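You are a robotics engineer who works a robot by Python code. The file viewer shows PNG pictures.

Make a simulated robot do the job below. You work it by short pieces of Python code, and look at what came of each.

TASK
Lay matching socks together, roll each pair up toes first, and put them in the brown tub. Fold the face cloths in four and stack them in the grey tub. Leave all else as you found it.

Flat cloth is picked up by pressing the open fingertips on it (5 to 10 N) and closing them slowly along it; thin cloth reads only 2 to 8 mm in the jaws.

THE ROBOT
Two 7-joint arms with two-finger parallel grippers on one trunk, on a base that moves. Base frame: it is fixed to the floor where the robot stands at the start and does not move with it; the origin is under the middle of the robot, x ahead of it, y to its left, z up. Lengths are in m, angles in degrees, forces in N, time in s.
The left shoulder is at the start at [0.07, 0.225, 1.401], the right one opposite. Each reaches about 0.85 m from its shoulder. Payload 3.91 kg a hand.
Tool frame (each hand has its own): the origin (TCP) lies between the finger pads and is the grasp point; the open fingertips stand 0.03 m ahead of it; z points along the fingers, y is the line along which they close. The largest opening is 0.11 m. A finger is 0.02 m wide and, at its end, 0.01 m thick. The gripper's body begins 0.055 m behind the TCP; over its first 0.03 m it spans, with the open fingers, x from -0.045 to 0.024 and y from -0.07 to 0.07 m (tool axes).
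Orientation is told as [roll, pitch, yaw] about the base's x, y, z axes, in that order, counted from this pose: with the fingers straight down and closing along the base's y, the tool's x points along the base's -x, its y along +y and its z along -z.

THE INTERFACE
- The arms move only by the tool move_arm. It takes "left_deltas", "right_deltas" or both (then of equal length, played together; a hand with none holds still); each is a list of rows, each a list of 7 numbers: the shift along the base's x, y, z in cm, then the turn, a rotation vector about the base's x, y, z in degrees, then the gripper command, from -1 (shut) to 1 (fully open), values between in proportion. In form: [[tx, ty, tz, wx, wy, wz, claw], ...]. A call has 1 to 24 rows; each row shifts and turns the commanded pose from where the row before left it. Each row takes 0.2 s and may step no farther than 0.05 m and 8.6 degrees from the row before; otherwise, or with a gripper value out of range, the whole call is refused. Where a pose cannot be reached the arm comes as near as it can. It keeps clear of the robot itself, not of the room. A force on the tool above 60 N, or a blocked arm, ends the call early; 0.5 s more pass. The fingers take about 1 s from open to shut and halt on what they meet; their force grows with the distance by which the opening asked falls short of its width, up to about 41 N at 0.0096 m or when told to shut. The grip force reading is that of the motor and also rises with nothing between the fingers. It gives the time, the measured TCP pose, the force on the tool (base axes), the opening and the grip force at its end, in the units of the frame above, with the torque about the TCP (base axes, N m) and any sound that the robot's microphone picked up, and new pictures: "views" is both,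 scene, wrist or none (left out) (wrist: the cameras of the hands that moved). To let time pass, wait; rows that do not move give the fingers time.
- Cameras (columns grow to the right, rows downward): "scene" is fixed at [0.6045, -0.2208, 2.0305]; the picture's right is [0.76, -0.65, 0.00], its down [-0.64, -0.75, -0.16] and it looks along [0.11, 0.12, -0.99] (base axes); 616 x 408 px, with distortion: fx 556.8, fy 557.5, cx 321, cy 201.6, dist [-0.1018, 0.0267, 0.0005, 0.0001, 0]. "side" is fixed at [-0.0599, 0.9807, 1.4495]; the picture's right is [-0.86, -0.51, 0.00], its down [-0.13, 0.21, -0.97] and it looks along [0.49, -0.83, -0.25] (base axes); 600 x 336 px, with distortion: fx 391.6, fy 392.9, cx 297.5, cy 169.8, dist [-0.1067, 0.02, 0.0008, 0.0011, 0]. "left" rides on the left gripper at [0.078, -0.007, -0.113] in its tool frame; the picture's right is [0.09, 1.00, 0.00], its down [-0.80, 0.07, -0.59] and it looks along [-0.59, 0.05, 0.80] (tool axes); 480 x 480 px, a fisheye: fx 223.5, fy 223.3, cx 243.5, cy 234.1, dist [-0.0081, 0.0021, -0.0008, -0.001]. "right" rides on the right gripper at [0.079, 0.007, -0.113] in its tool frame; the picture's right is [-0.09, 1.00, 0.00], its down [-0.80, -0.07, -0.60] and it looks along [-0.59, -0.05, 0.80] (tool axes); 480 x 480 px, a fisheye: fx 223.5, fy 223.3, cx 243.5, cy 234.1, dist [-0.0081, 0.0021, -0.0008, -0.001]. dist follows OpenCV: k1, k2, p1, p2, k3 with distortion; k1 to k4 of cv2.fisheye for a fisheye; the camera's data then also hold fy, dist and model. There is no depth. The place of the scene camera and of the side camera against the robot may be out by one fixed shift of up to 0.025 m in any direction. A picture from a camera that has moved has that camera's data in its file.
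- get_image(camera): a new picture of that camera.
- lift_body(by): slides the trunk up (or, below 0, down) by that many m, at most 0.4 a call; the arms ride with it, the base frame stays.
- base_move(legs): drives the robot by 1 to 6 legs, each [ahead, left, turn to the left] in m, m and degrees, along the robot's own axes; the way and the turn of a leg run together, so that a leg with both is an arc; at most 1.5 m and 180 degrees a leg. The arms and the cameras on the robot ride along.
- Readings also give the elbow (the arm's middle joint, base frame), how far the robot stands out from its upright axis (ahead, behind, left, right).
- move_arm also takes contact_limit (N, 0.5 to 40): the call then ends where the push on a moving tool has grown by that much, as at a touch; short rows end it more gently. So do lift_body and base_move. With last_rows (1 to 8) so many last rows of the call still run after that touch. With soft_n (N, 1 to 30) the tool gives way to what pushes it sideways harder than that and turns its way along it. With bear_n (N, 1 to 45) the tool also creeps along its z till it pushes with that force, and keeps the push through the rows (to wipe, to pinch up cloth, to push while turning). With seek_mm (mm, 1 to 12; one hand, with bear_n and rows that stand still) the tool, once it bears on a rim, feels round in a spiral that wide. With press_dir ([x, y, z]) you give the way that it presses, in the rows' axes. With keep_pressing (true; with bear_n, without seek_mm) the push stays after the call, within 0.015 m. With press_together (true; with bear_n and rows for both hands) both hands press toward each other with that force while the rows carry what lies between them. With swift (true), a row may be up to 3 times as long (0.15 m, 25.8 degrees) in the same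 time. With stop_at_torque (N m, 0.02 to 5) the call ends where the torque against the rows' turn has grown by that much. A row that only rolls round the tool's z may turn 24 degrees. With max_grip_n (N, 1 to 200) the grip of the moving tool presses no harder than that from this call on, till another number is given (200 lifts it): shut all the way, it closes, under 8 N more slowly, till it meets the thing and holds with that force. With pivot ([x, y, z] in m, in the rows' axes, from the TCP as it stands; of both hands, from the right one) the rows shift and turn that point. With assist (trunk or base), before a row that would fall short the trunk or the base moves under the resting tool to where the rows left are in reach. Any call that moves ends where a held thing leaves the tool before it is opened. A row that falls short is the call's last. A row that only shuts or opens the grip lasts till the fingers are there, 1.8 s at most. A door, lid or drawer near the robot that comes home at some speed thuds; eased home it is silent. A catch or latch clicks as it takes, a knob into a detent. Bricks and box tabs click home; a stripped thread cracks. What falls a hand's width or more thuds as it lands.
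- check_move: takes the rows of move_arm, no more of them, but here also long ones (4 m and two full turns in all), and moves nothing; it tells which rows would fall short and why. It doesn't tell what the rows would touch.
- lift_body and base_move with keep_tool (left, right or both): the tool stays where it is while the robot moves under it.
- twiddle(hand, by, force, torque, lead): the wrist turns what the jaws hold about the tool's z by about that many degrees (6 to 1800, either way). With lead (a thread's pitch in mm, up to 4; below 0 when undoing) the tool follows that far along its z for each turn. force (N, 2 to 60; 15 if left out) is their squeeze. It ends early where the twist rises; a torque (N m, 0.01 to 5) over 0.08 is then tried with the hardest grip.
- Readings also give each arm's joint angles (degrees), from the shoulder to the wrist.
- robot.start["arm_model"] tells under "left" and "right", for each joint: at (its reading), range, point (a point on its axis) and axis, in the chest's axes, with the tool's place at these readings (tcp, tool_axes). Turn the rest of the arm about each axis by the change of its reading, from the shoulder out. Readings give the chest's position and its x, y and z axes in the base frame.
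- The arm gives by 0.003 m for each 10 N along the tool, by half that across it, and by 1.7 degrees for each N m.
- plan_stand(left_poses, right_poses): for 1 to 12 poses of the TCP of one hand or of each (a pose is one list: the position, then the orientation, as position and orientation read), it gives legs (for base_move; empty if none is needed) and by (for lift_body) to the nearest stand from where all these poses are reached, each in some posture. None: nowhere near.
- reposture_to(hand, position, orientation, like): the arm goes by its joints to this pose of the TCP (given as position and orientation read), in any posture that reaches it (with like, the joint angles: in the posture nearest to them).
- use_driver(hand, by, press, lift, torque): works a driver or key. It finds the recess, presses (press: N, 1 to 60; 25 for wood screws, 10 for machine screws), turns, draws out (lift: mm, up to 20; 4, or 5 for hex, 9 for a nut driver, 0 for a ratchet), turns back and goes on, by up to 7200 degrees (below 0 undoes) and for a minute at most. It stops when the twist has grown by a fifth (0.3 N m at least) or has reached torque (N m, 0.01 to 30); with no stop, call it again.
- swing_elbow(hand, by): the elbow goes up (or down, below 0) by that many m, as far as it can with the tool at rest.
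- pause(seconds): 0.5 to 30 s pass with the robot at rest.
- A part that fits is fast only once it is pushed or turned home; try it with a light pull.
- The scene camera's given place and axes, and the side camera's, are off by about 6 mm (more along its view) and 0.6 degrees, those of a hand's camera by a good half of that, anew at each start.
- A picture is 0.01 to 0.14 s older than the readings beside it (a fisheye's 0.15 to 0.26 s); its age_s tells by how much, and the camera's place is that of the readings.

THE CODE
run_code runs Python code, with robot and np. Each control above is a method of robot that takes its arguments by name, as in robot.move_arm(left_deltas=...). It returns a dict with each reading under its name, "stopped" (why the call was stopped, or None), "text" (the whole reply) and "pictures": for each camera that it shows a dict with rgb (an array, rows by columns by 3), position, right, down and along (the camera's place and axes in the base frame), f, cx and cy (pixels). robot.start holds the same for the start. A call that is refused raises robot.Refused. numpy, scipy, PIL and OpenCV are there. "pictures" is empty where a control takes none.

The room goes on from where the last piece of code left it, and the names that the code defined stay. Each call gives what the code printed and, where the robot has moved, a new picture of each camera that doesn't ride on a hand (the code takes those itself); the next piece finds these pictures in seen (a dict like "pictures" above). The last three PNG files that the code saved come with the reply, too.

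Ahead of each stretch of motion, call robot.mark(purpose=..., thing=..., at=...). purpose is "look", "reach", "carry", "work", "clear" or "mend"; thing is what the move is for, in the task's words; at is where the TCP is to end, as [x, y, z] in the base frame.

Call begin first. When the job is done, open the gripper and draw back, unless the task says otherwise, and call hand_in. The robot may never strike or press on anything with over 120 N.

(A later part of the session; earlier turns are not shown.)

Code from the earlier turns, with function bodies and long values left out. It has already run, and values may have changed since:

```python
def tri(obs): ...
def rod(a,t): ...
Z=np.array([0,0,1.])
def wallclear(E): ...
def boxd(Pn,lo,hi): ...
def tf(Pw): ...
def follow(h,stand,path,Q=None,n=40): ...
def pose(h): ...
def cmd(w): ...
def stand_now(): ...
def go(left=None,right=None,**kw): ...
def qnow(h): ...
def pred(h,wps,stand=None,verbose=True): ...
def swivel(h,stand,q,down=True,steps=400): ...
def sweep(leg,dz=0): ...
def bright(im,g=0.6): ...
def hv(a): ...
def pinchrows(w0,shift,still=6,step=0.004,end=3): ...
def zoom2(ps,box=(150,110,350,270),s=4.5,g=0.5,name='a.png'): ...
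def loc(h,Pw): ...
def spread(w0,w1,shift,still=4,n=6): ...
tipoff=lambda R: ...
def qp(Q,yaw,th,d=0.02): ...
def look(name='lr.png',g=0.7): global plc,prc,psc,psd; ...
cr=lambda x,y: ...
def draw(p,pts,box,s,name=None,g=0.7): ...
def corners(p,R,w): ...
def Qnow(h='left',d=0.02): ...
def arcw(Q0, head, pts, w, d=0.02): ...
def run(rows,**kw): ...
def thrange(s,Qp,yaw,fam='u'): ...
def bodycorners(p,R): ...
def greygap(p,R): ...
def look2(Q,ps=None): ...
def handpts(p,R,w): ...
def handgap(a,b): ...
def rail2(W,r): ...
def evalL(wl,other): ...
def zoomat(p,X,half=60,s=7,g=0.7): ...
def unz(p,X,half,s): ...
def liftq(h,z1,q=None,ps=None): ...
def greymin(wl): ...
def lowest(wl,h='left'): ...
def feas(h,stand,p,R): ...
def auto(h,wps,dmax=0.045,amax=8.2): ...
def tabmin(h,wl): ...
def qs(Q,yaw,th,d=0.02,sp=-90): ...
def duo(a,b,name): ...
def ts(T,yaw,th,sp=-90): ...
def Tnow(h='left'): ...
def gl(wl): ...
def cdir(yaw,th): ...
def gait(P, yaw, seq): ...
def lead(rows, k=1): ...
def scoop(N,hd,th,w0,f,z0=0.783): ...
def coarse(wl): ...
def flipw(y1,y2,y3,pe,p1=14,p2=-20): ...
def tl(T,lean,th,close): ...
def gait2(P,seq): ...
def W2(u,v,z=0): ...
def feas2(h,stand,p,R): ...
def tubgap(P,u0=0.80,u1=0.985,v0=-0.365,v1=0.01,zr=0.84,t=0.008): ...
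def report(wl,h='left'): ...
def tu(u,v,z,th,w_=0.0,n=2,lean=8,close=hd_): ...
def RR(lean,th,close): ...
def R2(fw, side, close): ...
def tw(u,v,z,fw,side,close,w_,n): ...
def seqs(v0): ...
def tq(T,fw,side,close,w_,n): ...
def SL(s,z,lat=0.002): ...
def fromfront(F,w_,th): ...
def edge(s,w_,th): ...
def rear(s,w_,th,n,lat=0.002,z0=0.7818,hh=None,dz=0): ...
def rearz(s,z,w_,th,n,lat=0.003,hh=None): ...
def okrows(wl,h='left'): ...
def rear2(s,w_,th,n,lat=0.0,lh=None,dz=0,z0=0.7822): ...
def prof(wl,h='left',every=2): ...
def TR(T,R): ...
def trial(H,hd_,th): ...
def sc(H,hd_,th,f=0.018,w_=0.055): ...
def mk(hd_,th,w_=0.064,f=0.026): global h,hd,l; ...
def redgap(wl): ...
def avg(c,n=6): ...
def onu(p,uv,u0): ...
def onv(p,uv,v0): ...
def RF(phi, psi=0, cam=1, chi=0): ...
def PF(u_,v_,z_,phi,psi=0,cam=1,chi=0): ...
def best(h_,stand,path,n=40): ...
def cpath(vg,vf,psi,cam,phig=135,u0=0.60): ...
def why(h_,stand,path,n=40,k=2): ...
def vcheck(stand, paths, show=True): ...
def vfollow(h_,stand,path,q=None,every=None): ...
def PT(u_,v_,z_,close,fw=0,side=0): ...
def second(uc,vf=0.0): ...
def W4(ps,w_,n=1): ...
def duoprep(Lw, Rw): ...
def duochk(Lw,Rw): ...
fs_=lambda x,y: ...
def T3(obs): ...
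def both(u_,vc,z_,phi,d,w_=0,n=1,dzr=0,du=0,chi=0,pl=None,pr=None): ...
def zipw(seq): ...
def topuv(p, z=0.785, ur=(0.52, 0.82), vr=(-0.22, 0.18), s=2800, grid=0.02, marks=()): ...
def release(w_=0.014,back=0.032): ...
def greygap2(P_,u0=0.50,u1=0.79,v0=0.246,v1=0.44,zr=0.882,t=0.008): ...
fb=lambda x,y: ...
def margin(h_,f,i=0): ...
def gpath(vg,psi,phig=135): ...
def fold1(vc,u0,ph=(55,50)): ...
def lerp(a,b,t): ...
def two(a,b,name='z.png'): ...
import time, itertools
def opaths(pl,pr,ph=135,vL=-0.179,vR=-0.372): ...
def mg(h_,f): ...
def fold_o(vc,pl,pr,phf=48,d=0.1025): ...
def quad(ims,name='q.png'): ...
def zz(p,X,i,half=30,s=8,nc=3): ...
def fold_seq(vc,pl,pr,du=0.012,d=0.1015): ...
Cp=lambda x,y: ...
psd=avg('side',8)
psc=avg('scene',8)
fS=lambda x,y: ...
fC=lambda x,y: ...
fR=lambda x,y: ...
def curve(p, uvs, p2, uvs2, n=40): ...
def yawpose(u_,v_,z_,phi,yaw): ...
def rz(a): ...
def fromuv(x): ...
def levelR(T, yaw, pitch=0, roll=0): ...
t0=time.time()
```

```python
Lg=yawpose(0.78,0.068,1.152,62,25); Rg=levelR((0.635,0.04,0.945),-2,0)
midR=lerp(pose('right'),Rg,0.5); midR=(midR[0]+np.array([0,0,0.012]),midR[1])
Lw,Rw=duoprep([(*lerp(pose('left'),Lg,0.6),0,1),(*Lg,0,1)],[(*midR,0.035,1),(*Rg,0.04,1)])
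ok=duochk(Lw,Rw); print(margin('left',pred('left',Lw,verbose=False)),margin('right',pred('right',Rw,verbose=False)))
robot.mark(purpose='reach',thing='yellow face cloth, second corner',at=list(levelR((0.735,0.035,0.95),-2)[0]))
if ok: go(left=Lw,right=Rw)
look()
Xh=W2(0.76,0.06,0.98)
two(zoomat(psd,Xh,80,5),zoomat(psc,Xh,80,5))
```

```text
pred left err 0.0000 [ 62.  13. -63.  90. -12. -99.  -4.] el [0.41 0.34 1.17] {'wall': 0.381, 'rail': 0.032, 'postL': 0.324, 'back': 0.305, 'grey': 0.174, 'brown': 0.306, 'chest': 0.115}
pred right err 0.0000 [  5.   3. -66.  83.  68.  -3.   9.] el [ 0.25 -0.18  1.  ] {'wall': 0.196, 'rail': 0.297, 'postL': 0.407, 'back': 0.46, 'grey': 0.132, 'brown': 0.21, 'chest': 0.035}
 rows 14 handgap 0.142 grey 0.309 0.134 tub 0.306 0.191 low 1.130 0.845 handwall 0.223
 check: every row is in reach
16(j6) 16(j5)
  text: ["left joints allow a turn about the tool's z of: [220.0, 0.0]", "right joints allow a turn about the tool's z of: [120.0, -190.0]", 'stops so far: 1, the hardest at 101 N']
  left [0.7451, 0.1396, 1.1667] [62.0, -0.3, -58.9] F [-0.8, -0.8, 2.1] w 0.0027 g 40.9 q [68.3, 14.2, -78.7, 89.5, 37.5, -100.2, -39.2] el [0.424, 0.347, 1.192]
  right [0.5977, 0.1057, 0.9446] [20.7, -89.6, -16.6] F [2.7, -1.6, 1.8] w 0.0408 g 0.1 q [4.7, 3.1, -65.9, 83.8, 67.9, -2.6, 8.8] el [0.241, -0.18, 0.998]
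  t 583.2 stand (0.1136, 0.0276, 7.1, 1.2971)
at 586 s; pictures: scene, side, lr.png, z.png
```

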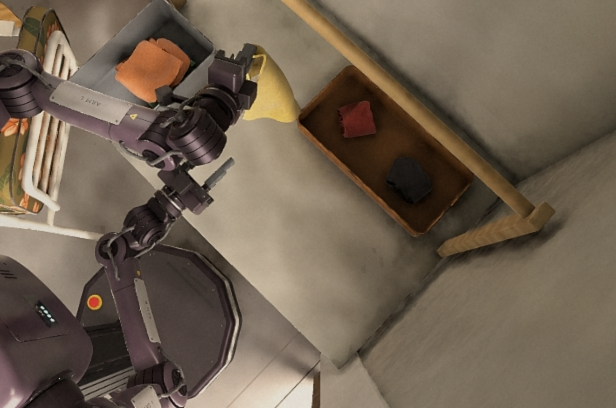

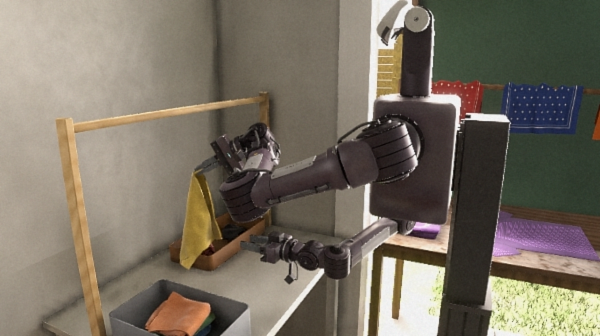

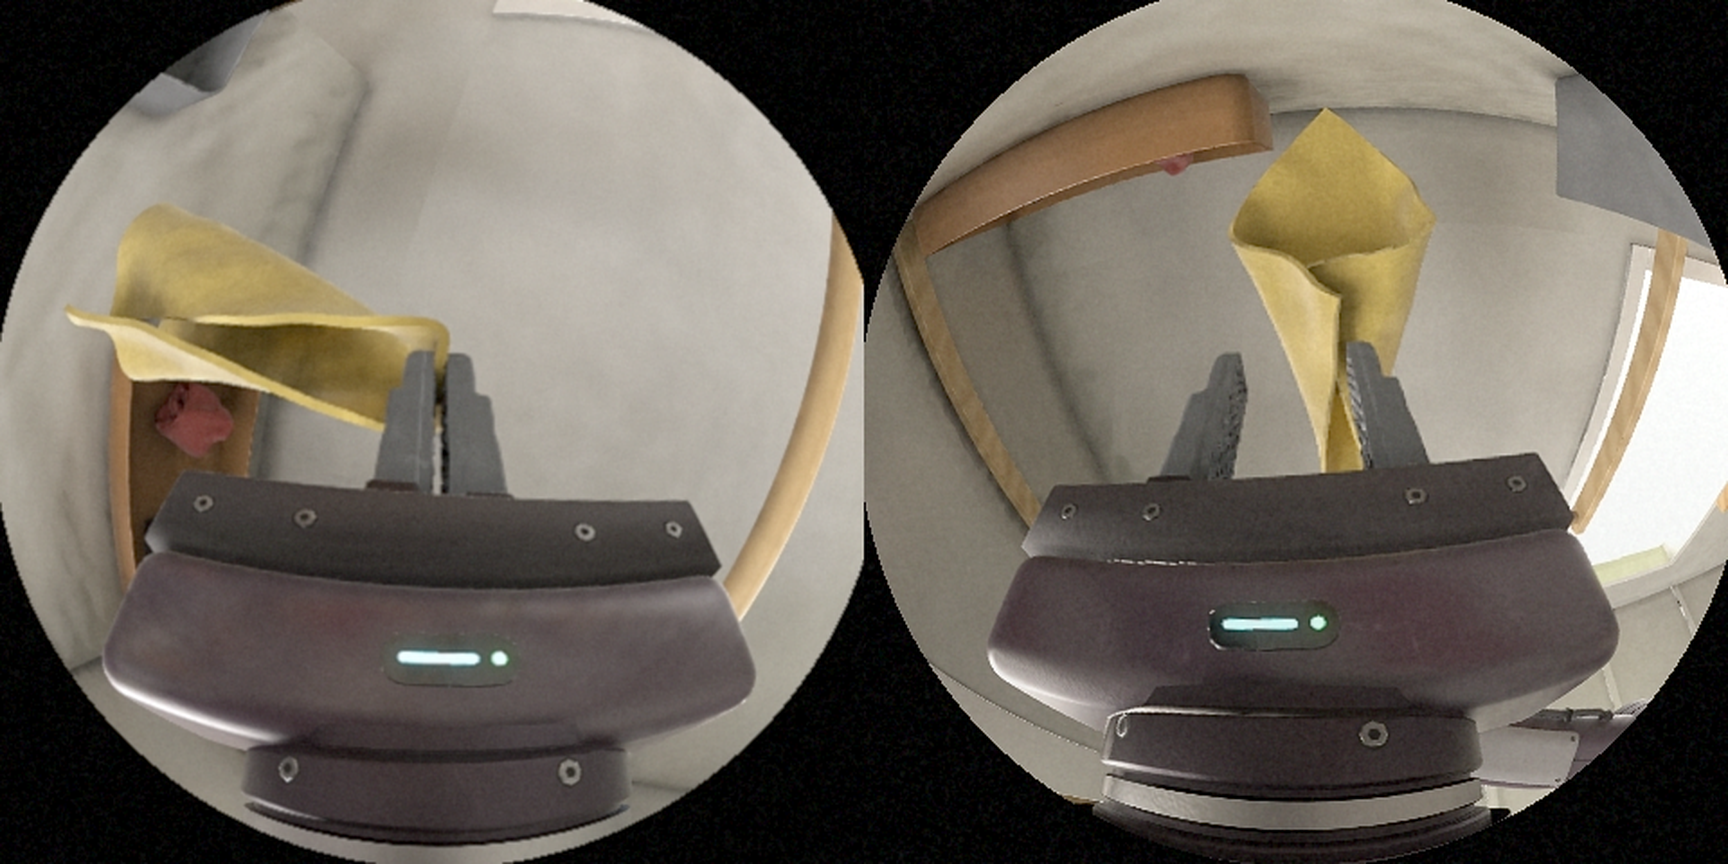

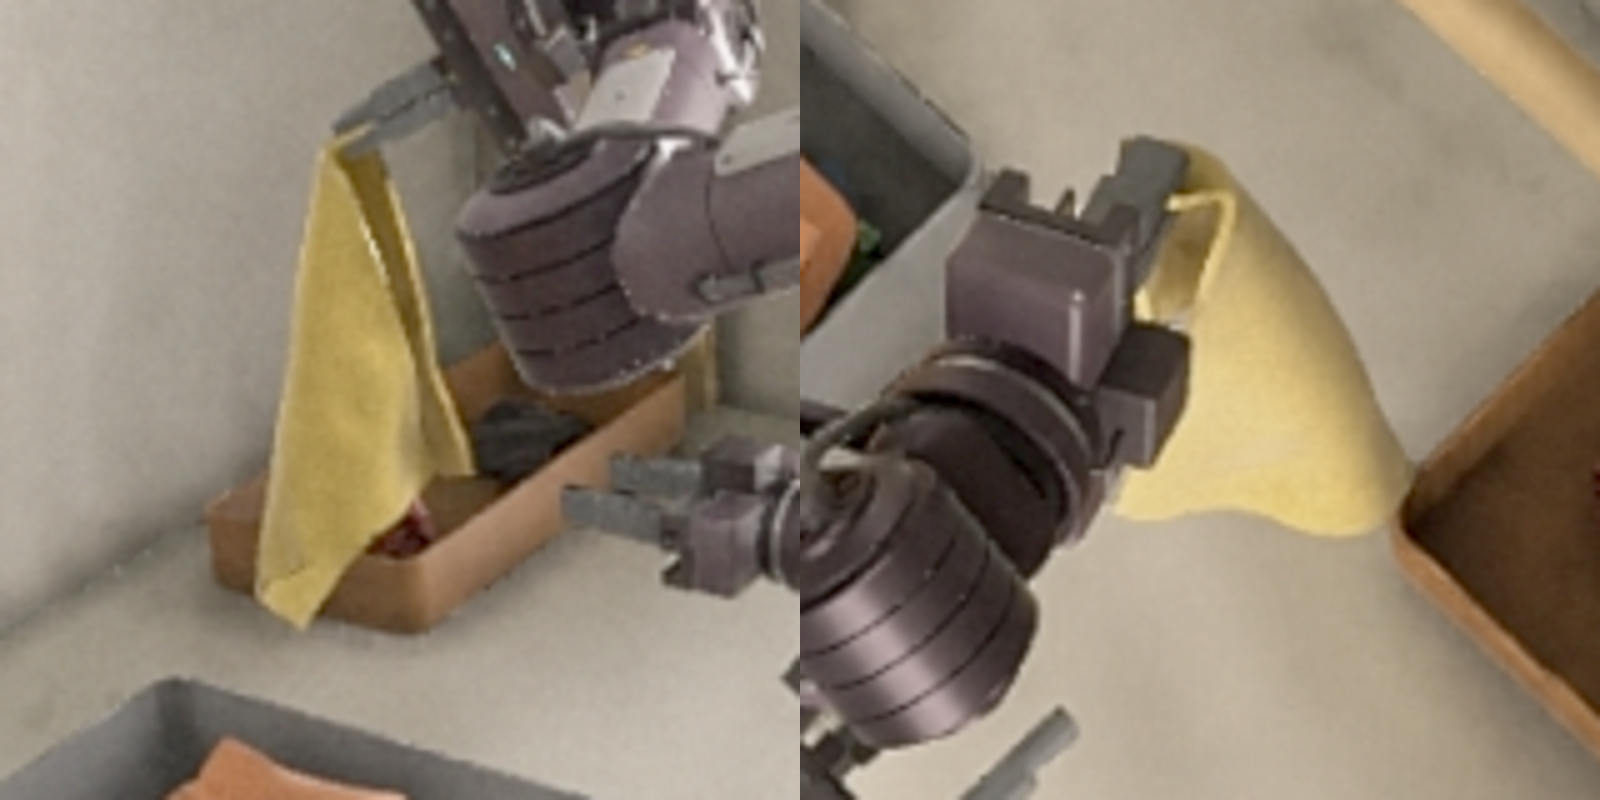

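```python
plc=avg('left',5); prc=avg('right',5); psd=avg('side',5)
XB=W2(0.715,0.045,0.94)
quad([zoomat(plc,XB,45,8),zoomat(prc,XB,45,8),zoomat(psd,XB,30,12),zoomat(avg('scene',3),XB,45,8)])
```

```text
at 587 s; pictures: q.png
```

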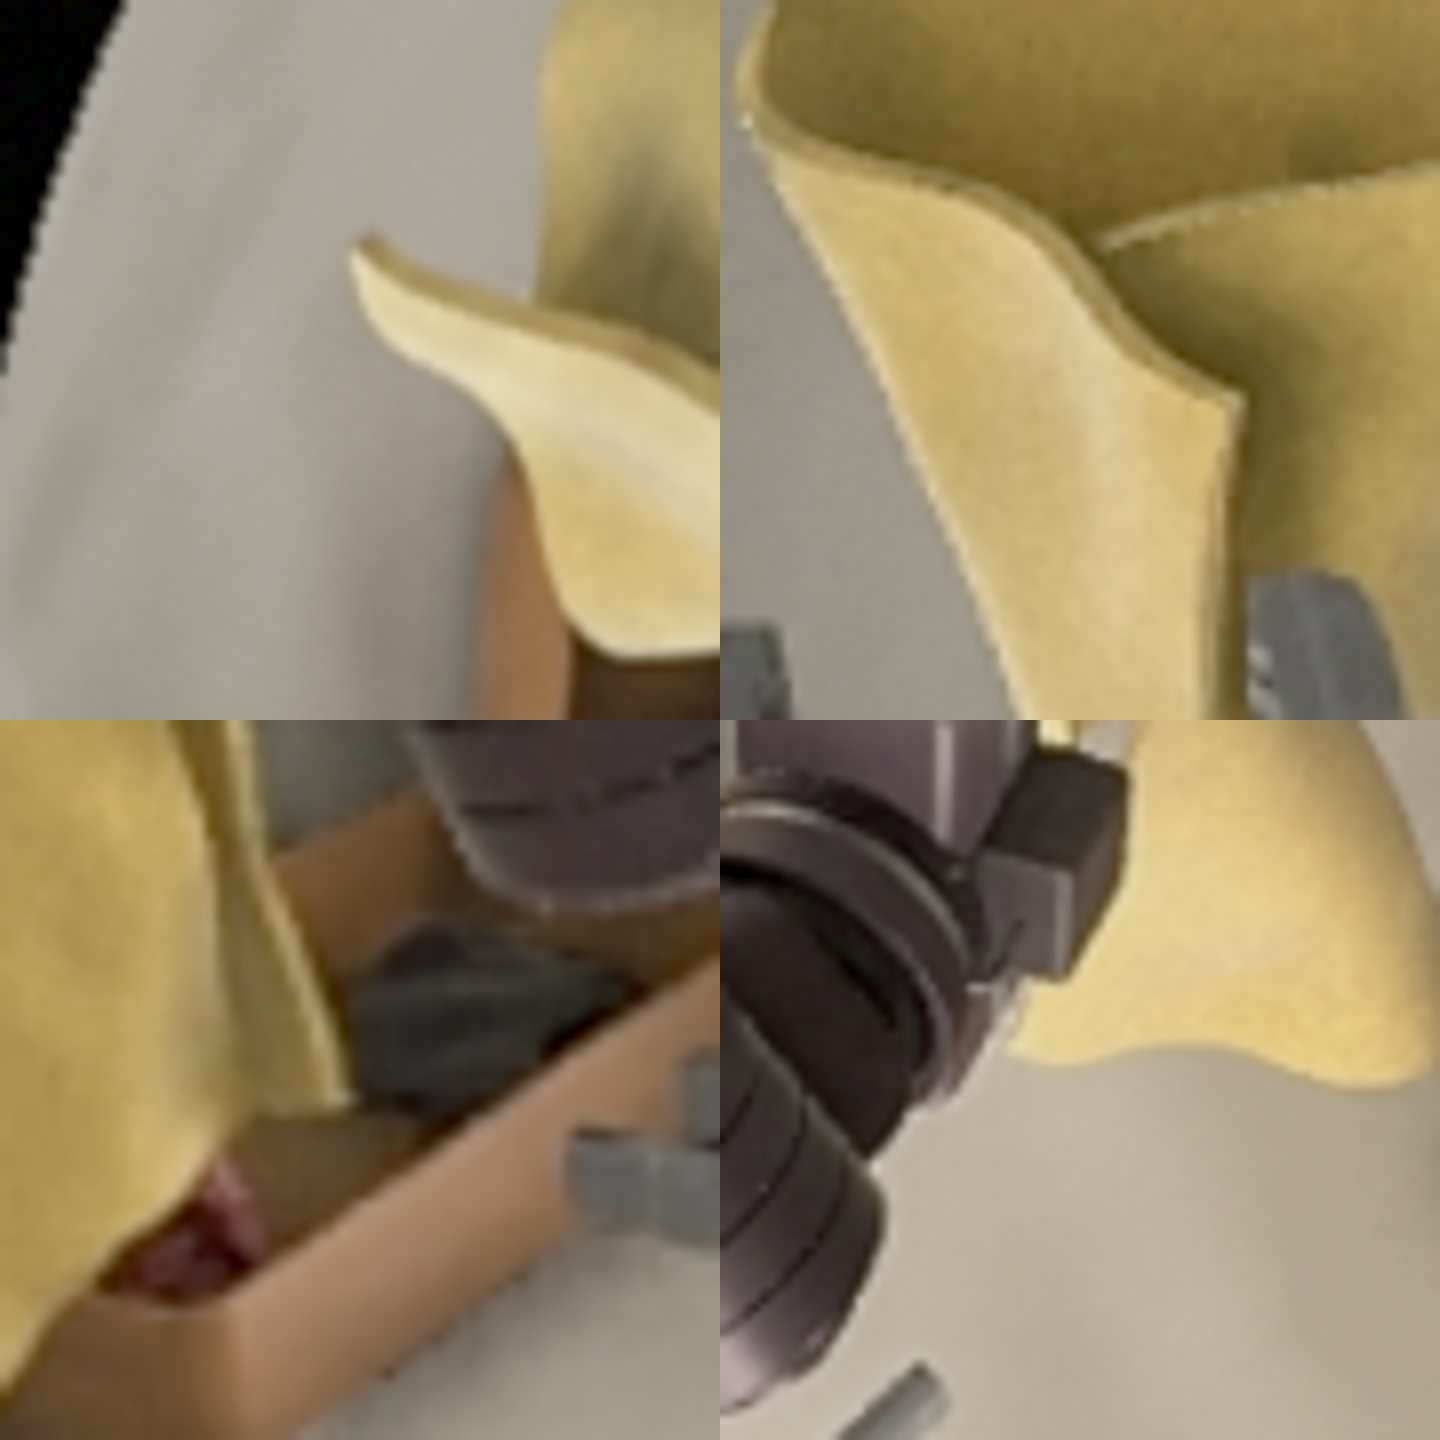

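```python
fL=unz(plc,XB,45,8); fR0=unz(prc,XB,45,8); fR=lambda x,y:fR0(x-720,y); fS0=unz(psd,XB,30,12); fS=lambda x,y:fS0(x,y-720)
print('B',T3([(plc,fL(360,243)),(prc,fR(1238,400))]),T3([(plc,fL(360,243)),(prc,fR(1238,400)),(psd,fS(345,1100))]))
print('edge B-C'); print(curve(plc,[fL(420,280),fL(520,313),fL(620,343),fL(715,395)],prc,[fR(1238,400),fR(1226,500),fR(1224,600),fR(1220,715),fR(1215,900)]))
print('edge B-A'); print(curve(prc,[fR(1180,372),fR(1120,335),fR(1070,262),fR(1000,205),fR(900,175)],psd,[fS(345,1100),fS(300,1112),fS(255,1118),fS(200,1140),fS(120,1180),fS(40,1230)]))
print(curve(plc,[fL(372,320),fL(420,360),fL(480,398),fL(520,460)],prc,[fR(1238,400),fR(1180,375),fR(1120,335),fR(1070,265),fR(1000,208),fR(900,178),fR(800,150)]))
print('D',T3([(prc,fR(1098,245)),(psd,fS(240,1130))]))
```

```text
B (array([0.7097, 0.0632, 0.9451]), [array([ 0.1, -1. ]), array([-1.1,  0.2])]) (array([0.7091, 0.063 , 0.9449]), [array([-0.4, -0.9]), array([-1.3,  0.2]), array([-0.2, -0. ])])
edge B-C
[[0.71  0.061 0.976 0.055]
 [0.719 0.06  0.995 0.054]
 [0.726 0.059 1.012 0.086]
 [0.728 0.058 1.036 0.076]]
edge B-A
[[0.713 0.057 0.942 0.073]
 [0.718 0.05  0.938 0.078]
 [0.731 0.044 0.931 0.074]
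 [0.741 0.034 0.924 0.058]
 [0.745 0.02  0.919 0.057]]
[[0.716 0.05  0.938 0.084]
 [0.728 0.044 0.93  0.077]
 [0.741 0.038 0.928 0.109]
 [0.751 0.027 0.924 0.164]]
D (array([0.7485, 0.0504, 0.9286]), [array([ 2.6, -3.8]), array([ 0.9, -1.6])])
at 587 s; pictures: none, as the robot has not moved
```

```python
wl=auto('right',[(*levelR((0.685,0.058,0.956),-4,3),0.04,2),(*levelR((0.731,0.056,0.958),-5,4),0.04,4)])
f=pred('right',wl); ok=okrows(wl,'right'); print(margin('right',f),ok)
if ok[0]: go(right=wl)
look()
two(zoomat(plc,XB,45,8),zoomat(prc,XB,45,8))
```

```text
pred right err 0.0000 [ 17.  -9. -58.  61.  63.   1.  16.] el [ 0.3  -0.11  1.02] {'wall': 0.232, 'rail': 0.236, 'postL': 0.334, 'back': 0.364, 'grey': 0.116, 'brown': 0.141, 'chest': -0.008}
14(j2) (True, 'every row is in reach')
  text: ["right joints allow a turn about the tool's z of: [0.0, -210.0]", 'stops so far: 1, the hardest at 101 N']
  left [0.7451, 0.1399, 1.1666] [62.0, -0.3, -58.9] F [-1.3, -0.6, 3.1] w 0.0027 g 41.0 q [68.5, 14.3, -78.8, 89.7, 37.5, -100.4, -39.2] el [0.424, 0.348, 1.191]
  right [0.6903, 0.1343, 0.9566] [-178.8, -85.9, 179.9] F [3.2, -1.3, 1.3] w 0.0408 g 0.1 q [21.0, -6.0, -66.8, 60.6, 68.7, -6.4, 20.0] el [0.316, -0.124, 1.022]
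  t 589.0 stand (0.1136, 0.0276, 7.1, 1.2959)
at 589 s; pictures: scene, side, lr.png, z.png
```

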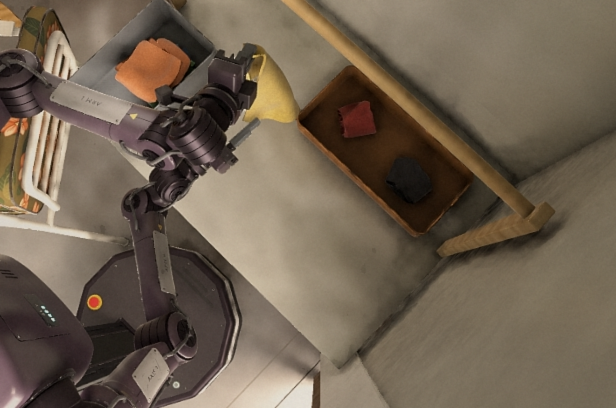

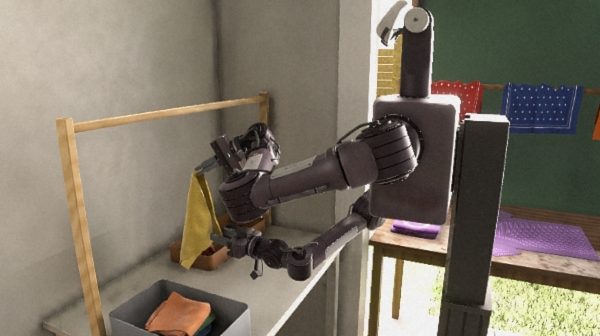

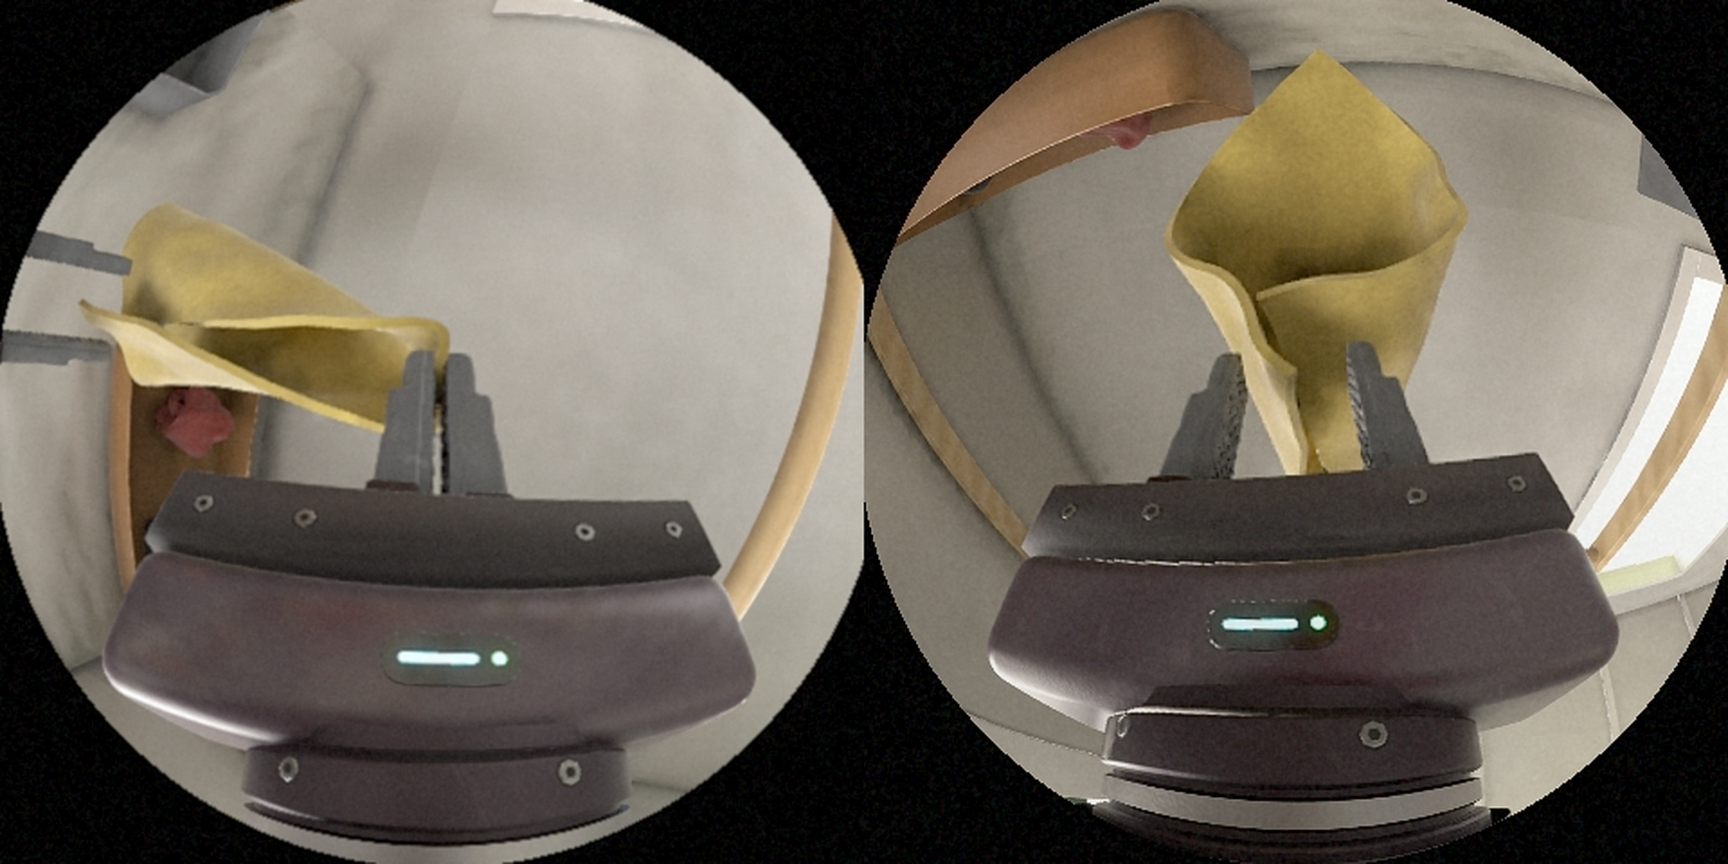

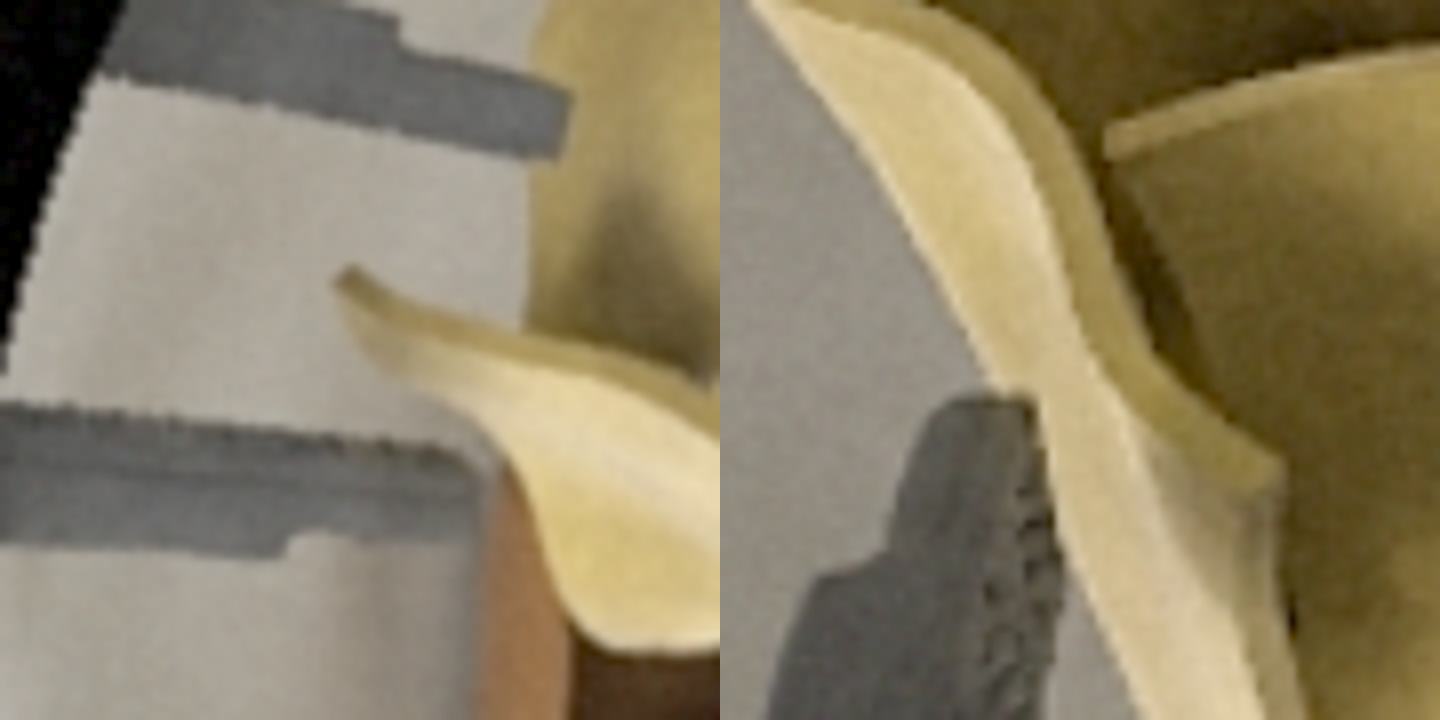

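```python
fL=unz(plc,XB,45,8); fR0=unz(prc,XB,45,8); fR=lambda x,y:fR0(x-720,y)
Xb,e=tri([(plc,fL(345,277)),(prc,fR(1275,475))]); p_,R_=pose('right'); d_=R_.T@(Xb-p_)-[0,0,0.03]; print(tf(Xb),e,'in tool frame from the tip',d_.round(4))
adv=float(np.clip(0.024+d_[2],0,0.008)); print(adv)
sh=100*(adv*R_[:,2])
rows=[[float(sh[0]),float(sh[1]),float(sh[2]),0,0,0,cmd(0.034)]]+[[0,0,0,0,0,0,cmd(w_)] for w_ in(0.022,0.01,0)]
run({'right':rows})
look()
two(zoomat(plc,XB,45,8),zoomat(prc,XB,45,8))
```

```text
[0.708  0.0589 0.9467] [array([ 0.4, -1.1]), array([-2. ,  0.4])] in tool frame from the tip [ 0.0104  0.0006 -0.0235]
0.000518706862106106
  text: ["right joints allow a turn about the tool's z of: [0.0, -210.0]", 'stops so far: 1, the hardest at 101 N']
  left [0.7451, 0.1399, 1.1666] [62.0, -0.3, -58.9] F [-1.2, -0.6, 3.1] w 0.0027 g 40.5 q [68.5, 14.3, -78.7, 89.7, 37.5, -100.4, -39.2] el [0.424, 0.348, 1.191]
  right [0.6908, 0.1338, 0.9558] [-176.6, -85.7, 177.7] F [3.6, -1.8, 0.5] w 0.0031 g 17.8 q [21.1, -6.1, -66.7, 60.1, 68.7, -6.0, 20.2] el [0.316, -0.123, 1.022]
  t 596.0 stand (0.1136, 0.0276, 7.1, 1.2959)
at 596 s; pictures: scene, side, lr.png, z.png
```

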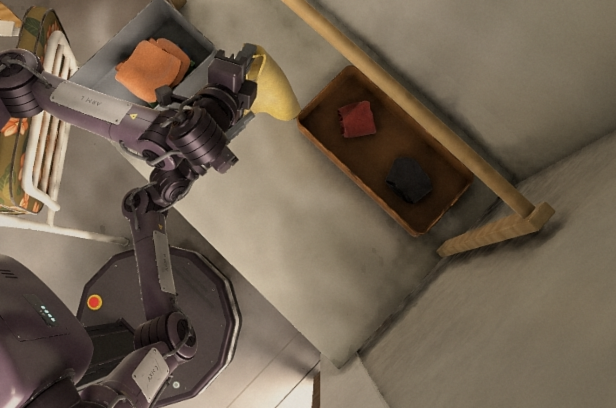

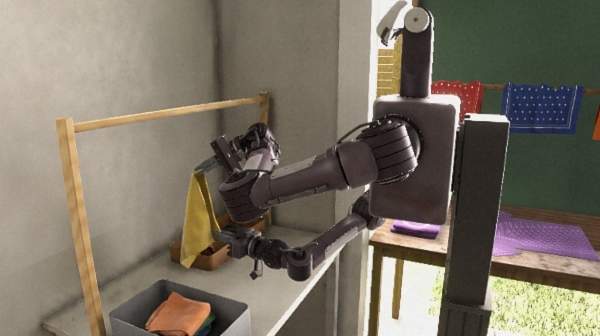

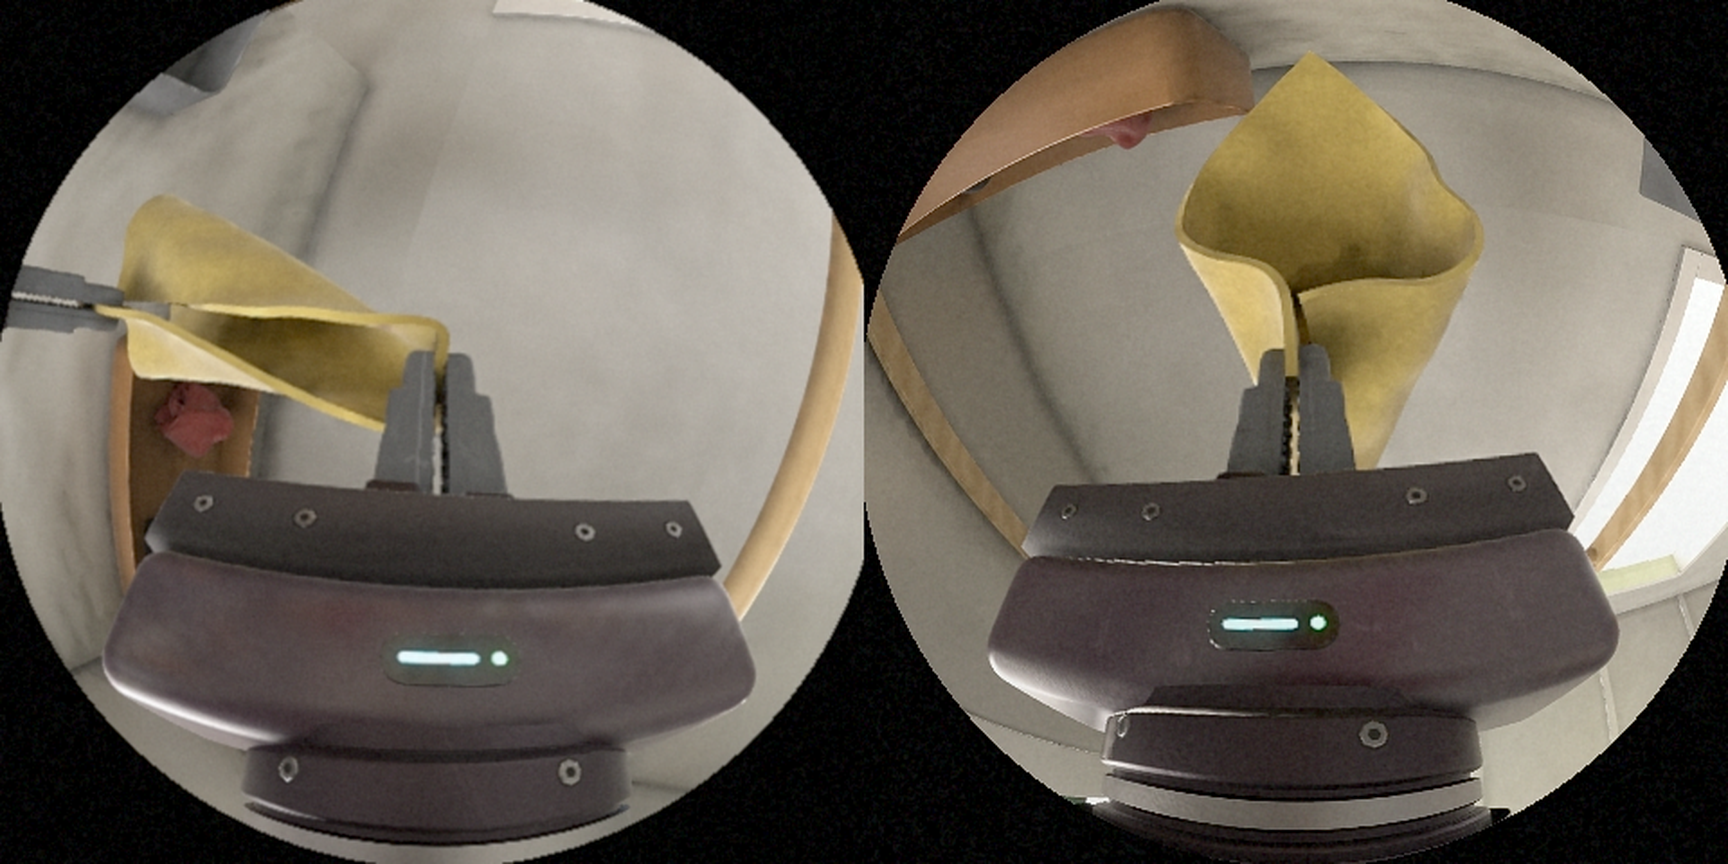

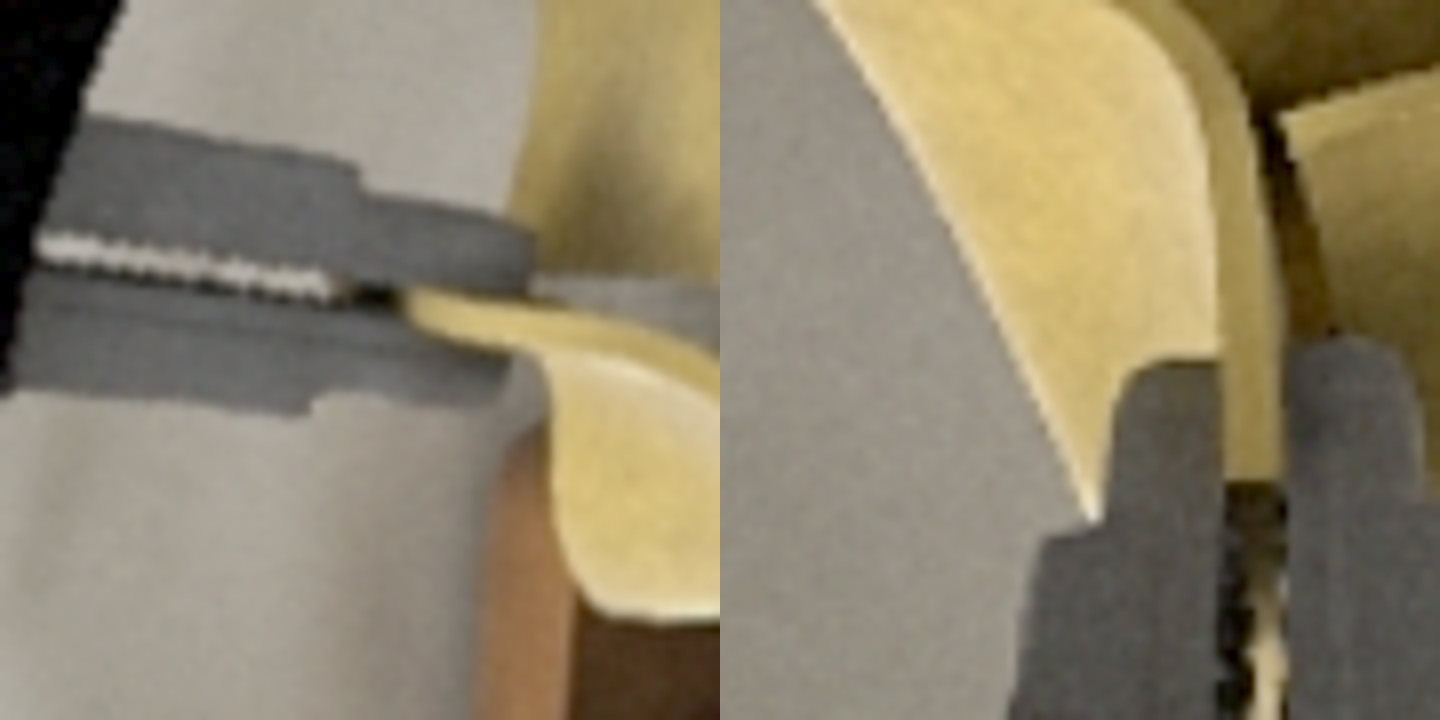

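```python
psL,psR=-15,18
def bothy(u_,vc,z_,phi,d,w_=0,n=1,pl=None,pr=None,du=0,dzr=0):
    pl=psL if pl is None else pl; pr=psR if pr is None else pr
    return (*PF(u_+du,vc+d,z_,phi,pl,1),w_,n),(*PF(u_-du,vc-d,z_+dzr,phi,pr,-1),w_,n)
def spread(end,n=4,dmid=0.205):
    L0,R0=pose('left'),pose('right'); L1,R1=end[0][:2],end[1][:2]; tip=lambda a:a[0]+0.03*a[1][:,2]
    a0,a1=tip(R0)-tip(L0),tip(R1)-tip(L1); out=[]
    for k in range(1,n+1):
        t=k/n; Rl=lerp(L0,L1,t)[1]; Rr=lerp(R0,R1,t)[1]; tl_=tip(L0)+(tip(L1)-tip(L0))*min(1,t*1.25)+np.array([0,0,0.03*np.sin(np.pi*t)])
        om=np.arccos(a0@a1/np.linalg.norm(a0)/np.linalg.norm(a1)); dr=(np.sin((1-t)*om)*a0/np.linalg.norm(a0)+np.sin(t*om)*a1/np.linalg.norm(a1))/np.sin(om)
        D=np.linalg.norm(a0)+(np.linalg.norm(a1)-np.linalg.norm(a0))*t**2
        out.append(((tl_-0.03*Rl[:,2],Rl,0,2),(tl_+D*dr-0.03*Rr[:,2],Rr,0,2)))
    return out
vc=-0.025
sq=spread(bothy(0.69,vc,1.12,64,0.108))
for a,b in sq: print(tf(a[0]+0.03*a[1][:,2]).round(3),tf(b[0]+0.03*b[1][:,2]).round(3))
Lw,Rw=zipw(sq); ok=duochk(Lw,Rw)
fl=pred('left',Lw,verbose=False); fr_=pred('right',Rw,verbose=False); print(margin('left',fl),margin('right',fr_))
fs=[(0.62,1.047,52),(0.618,1.02,51),(0.665,0.985,51),(0.72,0.94,50),(0.755,0.905,49),(0.73,0.895,49),(0.695,0.862,49),(0.666,0.822,49),(0.647,0.802,48)]
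for pr in(18,10):
    P=[bothy(u_,vc,z_,ph,0.111,pr=pr) for u_,z_,ph in fs]
    f1=follow('left',stand_now(),[Lw[-1][:2]]+[a[:2] for a,b in P],Q=fl['Q'][-1]); f2=follow('right',stand_now(),[Rw[-1][:2]]+[b[:2] for a,b in P],Q=fr_['Q'][-1])
    print(pr,'L',margin('left',f1),{k:round(float(v[0]),2) for k,v in f1['rc'].items() if v[0]<0.1},'R',margin('right',f2),{k:round(float(v[0]),2) for k,v in f2['rc'].items() if v[0]<0.15},np.degrees(f2['Q'][-1,0]).round(),'low',[round(handpts(*x[:2],0.014)[:,2].min(),3) for x in P[-1]])
```

```text
[0.752 0.074 1.164] [ 0.707 -0.013  0.987]
[0.724 0.078 1.162] [ 0.69  -0.072  1.027]
[0.696 0.082 1.143] [ 0.677 -0.113  1.069]
[0.69  0.083 1.12 ] [ 0.69  -0.133  1.12 ]
pred left err 0.0000 [  5.   3. -20. 125.   1. -65. -79.] el [0.2  0.27 1.  ] {'wall': 0.384, 'rail': 0.032, 'postL': 0.301, 'back': 0.305, 'grey': 0.179, 'brown': 0.307, 'chest': 0.042}
pred right err 0.0000 [ 49.  71. -58. 129. -23. -38.  10.] el [ 0.34 -0.45  1.23] {'wall': 0.014, 'rail': 0.131, 'postL': 0.334, 'back': 0.364, 'grey': 0.115, 'brown': 0.141, 'chest': 0.0}
 rows 12 handgap 0.106 grey 0.238 0.113 tub 0.302 0.133 low 1.090 0.846 handwall 0.163
 check: every row is in reach
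16(j6) 15(j4)
18 L 12(j4) {'grey': 0.01, 'chest': 0.02} R 9(j4) {'wall': -0.0, 'rail': 0.13, 'brown': 0.1} [ 29.  54. -77.  98.   7. -25. -12.] low [np.float64(0.786), np.float64(0.786)]
10 L 12(j4) {'grey': 0.01, 'chest': 0.02} R 8(j4) {'wall': -0.01, 'rail': 0.13, 'brown': 0.1} [ 33.  51. -83.  99.  11. -37. -12.] low [np.float64(0.786), np.float64(0.787)]
at 596 s; pictures: scene, side
```

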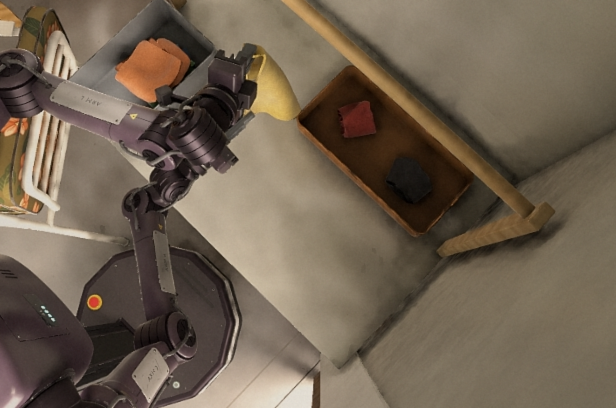

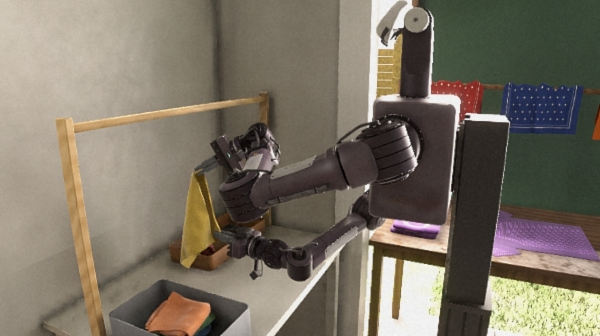

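```python
def rolled(P,a):
    p,R=P[:2]; return (p,rod(R[:,2],np.radians(a))@R)+tuple(P[2:])
def evalR(vc,pr,roll,u0=0.69,z0=1.12,ph0=64,du=0,show=False):
    e=bothy(u0,vc,z0,ph0,0.108,pr=pr); e=(e[0],rolled(e[1],roll)); sq=spread(e)
    P=[rolled(bothy(u_+du,vc,z_,ph,0.111,pr=pr)[1],roll) for u_,z_,ph in fs]
    f=follow('right',stand_now(),[pose('right')]+[b[:2] for a,b in sq]+[b[:2] for b in P],Q=qnow('right'))
    E=f['W'][:,0,2]; i=np.argmin(wallclear(E))
    print(vc,pr,roll,z0,ph0,'e%.3f'%f['err'][0],margin('right',f),'wall %.3f'%f['rc']['wall'][0],'elbow',E[i].round(2),'ymin %.2f'%E[:,1].min(),np.degrees(f['Q'][-1,0]).round().astype(int).tolist(),'low %.3f'%handpts(*P[-1][:2],0.014)[:,2].min())
    return f
print('x at roll +30',tf(rolled(bothy(0.69,0,1.1,64,0.1)[1],30)[1][:,0]).round(2))
for vc in(-0.025,0.0):
    for pr in(18,5):
        for roll in(0,25,45): evalR(vc,pr,roll)
for z0,ph0 in((1.07,60),(1.07,75),(1.12,80)): evalR(-0.025,12,0,0.69,z0,ph0); evalR(-0.025,12,25,0.69,z0,ph0)
```

```text
x at roll +30 [ 0.02 -0.82 -0.57]
-0.025 18 0 1.12 64 e0.000 9(j4) wall -0.004 elbow [ 0.38 -0.39  1.15] ymin -0.46 [29, 54, -77, 98, 7, -25, -12] low 0.786
-0.025 18 25 1.12 64 e0.000 9(j4) wall 0.005 elbow [ 0.37 -0.38  1.14] ymin -0.46 [23, 53, -70, 98, 5, -25, 10] low 0.786
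-0.025 18 45 1.12 64 e0.000 9(j4) wall 0.011 elbow [ 0.37 -0.38  1.13] ymin -0.46 [19, 51, -64, 98, 3, -24, 27] low 0.788
-0.025 5 0 1.12 64 e0.000 9(j4) wall 0.023 elbow [ 0.37 -0.35  1.1 ] ymin -0.42 [21, 46, -69, 99, 14, -43, -24] low 0.787
-0.025 5 25 1.12 64 e0.000 9(j4) wall 0.044 elbow [ 0.35 -0.34  1.08] ymin -0.41 [13, 43, -59, 99, 13, -42, -6] low 0.786
-0.025 5 45 1.12 64 e0.000 8(j4) wall 0.056 elbow [ 0.32 -0.4   1.11] ymin -0.40 [7, 40, -51, 99, 13, -41, 7] low 0.787
0.0 18 0 1.12 64 e0.000 9(j4) wall -0.005 elbow [ 0.39 -0.37  1.14] ymin -0.45 [29, 50, -77, 98, 7, -28, -13] low 0.786
0.0 18 25 1.12 64 e0.000 9(j4) wall 0.006 elbow [ 0.38 -0.37  1.13] ymin -0.45 [23, 49, -70, 98, 5, -27, 8] low 0.786
0.0 18 45 1.12 64 e0.000 9(j4) wall 0.015 elbow [ 0.37 -0.36  1.11] ymin -0.44 [18, 48, -63, 98, 4, -27, 24] low 0.788
0.0 5 0 1.12 64 e0.000 9(j4) wall 0.029 elbow [ 0.35 -0.4   1.13] ymin -0.40 [18, 41, -65, 98, 16, -45, -30] low 0.787
0.0 5 25 1.12 64 e0.000 9(j4) wall 0.039 elbow [ 0.34 -0.38  1.11] ymin -0.38 [9, 37, -54, 98, 16, -43, -15] low 0.786
0.0 5 45 1.12 64 e0.000 9(j4) wall 0.051 elbow [ 0.33 -0.37  1.09] ymin -0.37 [2, 31, -45, 98, 15, -42, -4] low 0.787
-0.025 12 0 1.07 60 e0.000 8(j4) wall -0.001 elbow [ 0.38 -0.38  1.14] ymin -0.45 [28, 51, -76, 99, 9, -34, -15] low 0.786
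-0.025 12 25 1.07 60 e0.000 8(j4) wall 0.012 elbow [ 0.37 -0.37  1.12] ymin -0.45 [21, 50, -68, 99, 8, -33, 6] low 0.786
-0.025 12 0 1.07 75 e0.000 8(j4) wall -0.005 elbow [ 0.39 -0.38  1.15] ymin -0.45 [30, 52, -79, 99, 10, -34, -13] low 0.786
-0.025 12 25 1.07 75 e0.000 8(j4) wall 0.004 elbow [ 0.38 -0.38  1.13] ymin -0.45 [25, 51, -73, 99, 9, -34, 9] low 0.786
-0.025 12 0 1.12 80 e0.000 8(j4) wall -0.005 elbow [ 0.39 -0.38  1.15] ymin -0.45 [30, 52, -79, 99, 10, -34, -13] low 0.786
-0.025 12 25 1.12 80 e0.000 8(j4) wall 0.004 elbow [ 0.38 -0.38  1.13] ymin -0.45 [25, 51, -74, 99, 9, -34, 9] low 0.786
at 596 s; pictures: none, as the robot has not moved
```

```python
vc=-0.03; psL,psR=-13,14
sq=spread(bothy(0.69,vc,1.12,64,0.108))
P=[bothy(u_,vc,z_,ph,0.111) for u_,z_,ph in fs]
for k in(2,3):
    f=follow('right',stand_now(),[pose('right')]+[b[:2] for a,b in sq[:k]],Q=qnow('right')); q=f['Q'][-1,0]
    print('after',k,np.degrees(q).round(),f['W'][-1,0,2].round(3),'wall %.3f'%f['rc']['wall'][0])
    sw=swivel('right',stand_now(),q,down=True); i=int(np.argmin(sw[:,9])); print('  lowest',sw[i].round(2))
    f2=follow('right',stand_now(),[b[:2] for a,b in sq[k-1:]]+[b[:2] for a,b in P],Q=np.radians(sw[i,:7])[None])
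    E=f2['W'][:,0,2]; print('  then e%.3f'%f2['err'][0],margin('right',f2),'wall %.3f chest %.3f'%(f2['rc']['wall'][0],f2['rc']['chest'][0]),E[np.argmin(wallclear(E))].round(2),np.degrees(f2['Q'][-1,0]).round())
f1=follow('left',stand_now(),[pose('left')]+[a[:2] for a,b in sq]+[a[:2] for a,b in P],Q=qnow('left')); print('L',margin('left',f1),{k:round(float(v[0]),3) for k,v in f1['rc'].items() if v[0]<0.1},np.degrees(f1['Q'][-1,0]).round())
Wl=f1['W'][:,0]; dg=boxd(tf(Wl),[0.495,0.24,0],[0.795,0.445,0.882])-f1['r']; print(np.unravel_index(np.argmin(dg),dg.shape),dg.shape,tf(Wl[-1]).round(2))
```

```text
after 2 [ 24.  44. -72. 113.  49. -31. -11.] [ 0.335 -0.366  1.09 ] wall 0.048
  lowest [-13.94   4.89 -19.08 115.88  10.32 -17.76 -44.22   0.16  -0.21   1.  ]
  then e0.000 10(j4) wall 0.111 chest 0.049 [ 0.29 -0.28  1.02] [-10.  24. -18.  99. -10. -31. -54.]
after 3 [ 32.  63. -67. 127.  24. -41.  -8.] [ 0.328 -0.434  1.173] wall 0.037
  lowest [-13.8    0.38  -2.65 127.55 -13.87 -38.93 -56.92   0.16  -0.19   1.  ]
  then e0.000 11(j4) wall 0.137 chest 0.028 [ 0.27 -0.22  1.  ] [-14.  11.  -6.  99. -15. -33. -68.]
L 13(j4) {'rail': 0.032, 'grey': 0.023, 'chest': 0.033} [ -9.   6. -23.  95.   4. -36. -76.]
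(np.int64(26), np.int64(11)) (27, 13) [[0.17 0.25 1.18]
 [0.16 0.26 1.09]
 [0.16 0.26 1.  ]
 [0.22 0.24 0.99]
 [0.29 0.21 0.97]
 [0.35 0.18 0.96]
 [0.42 0.15 0.95]
 [0.49 0.13 0.95]
 [0.53 0.12 0.91]
 [0.59 0.1  0.9 ]
 [0.54 0.1  0.85]
 [0.55 0.19 0.89]
 [0.61 0.09 0.83]]
at 596 s; pictures: none, as the robot has not moved
```

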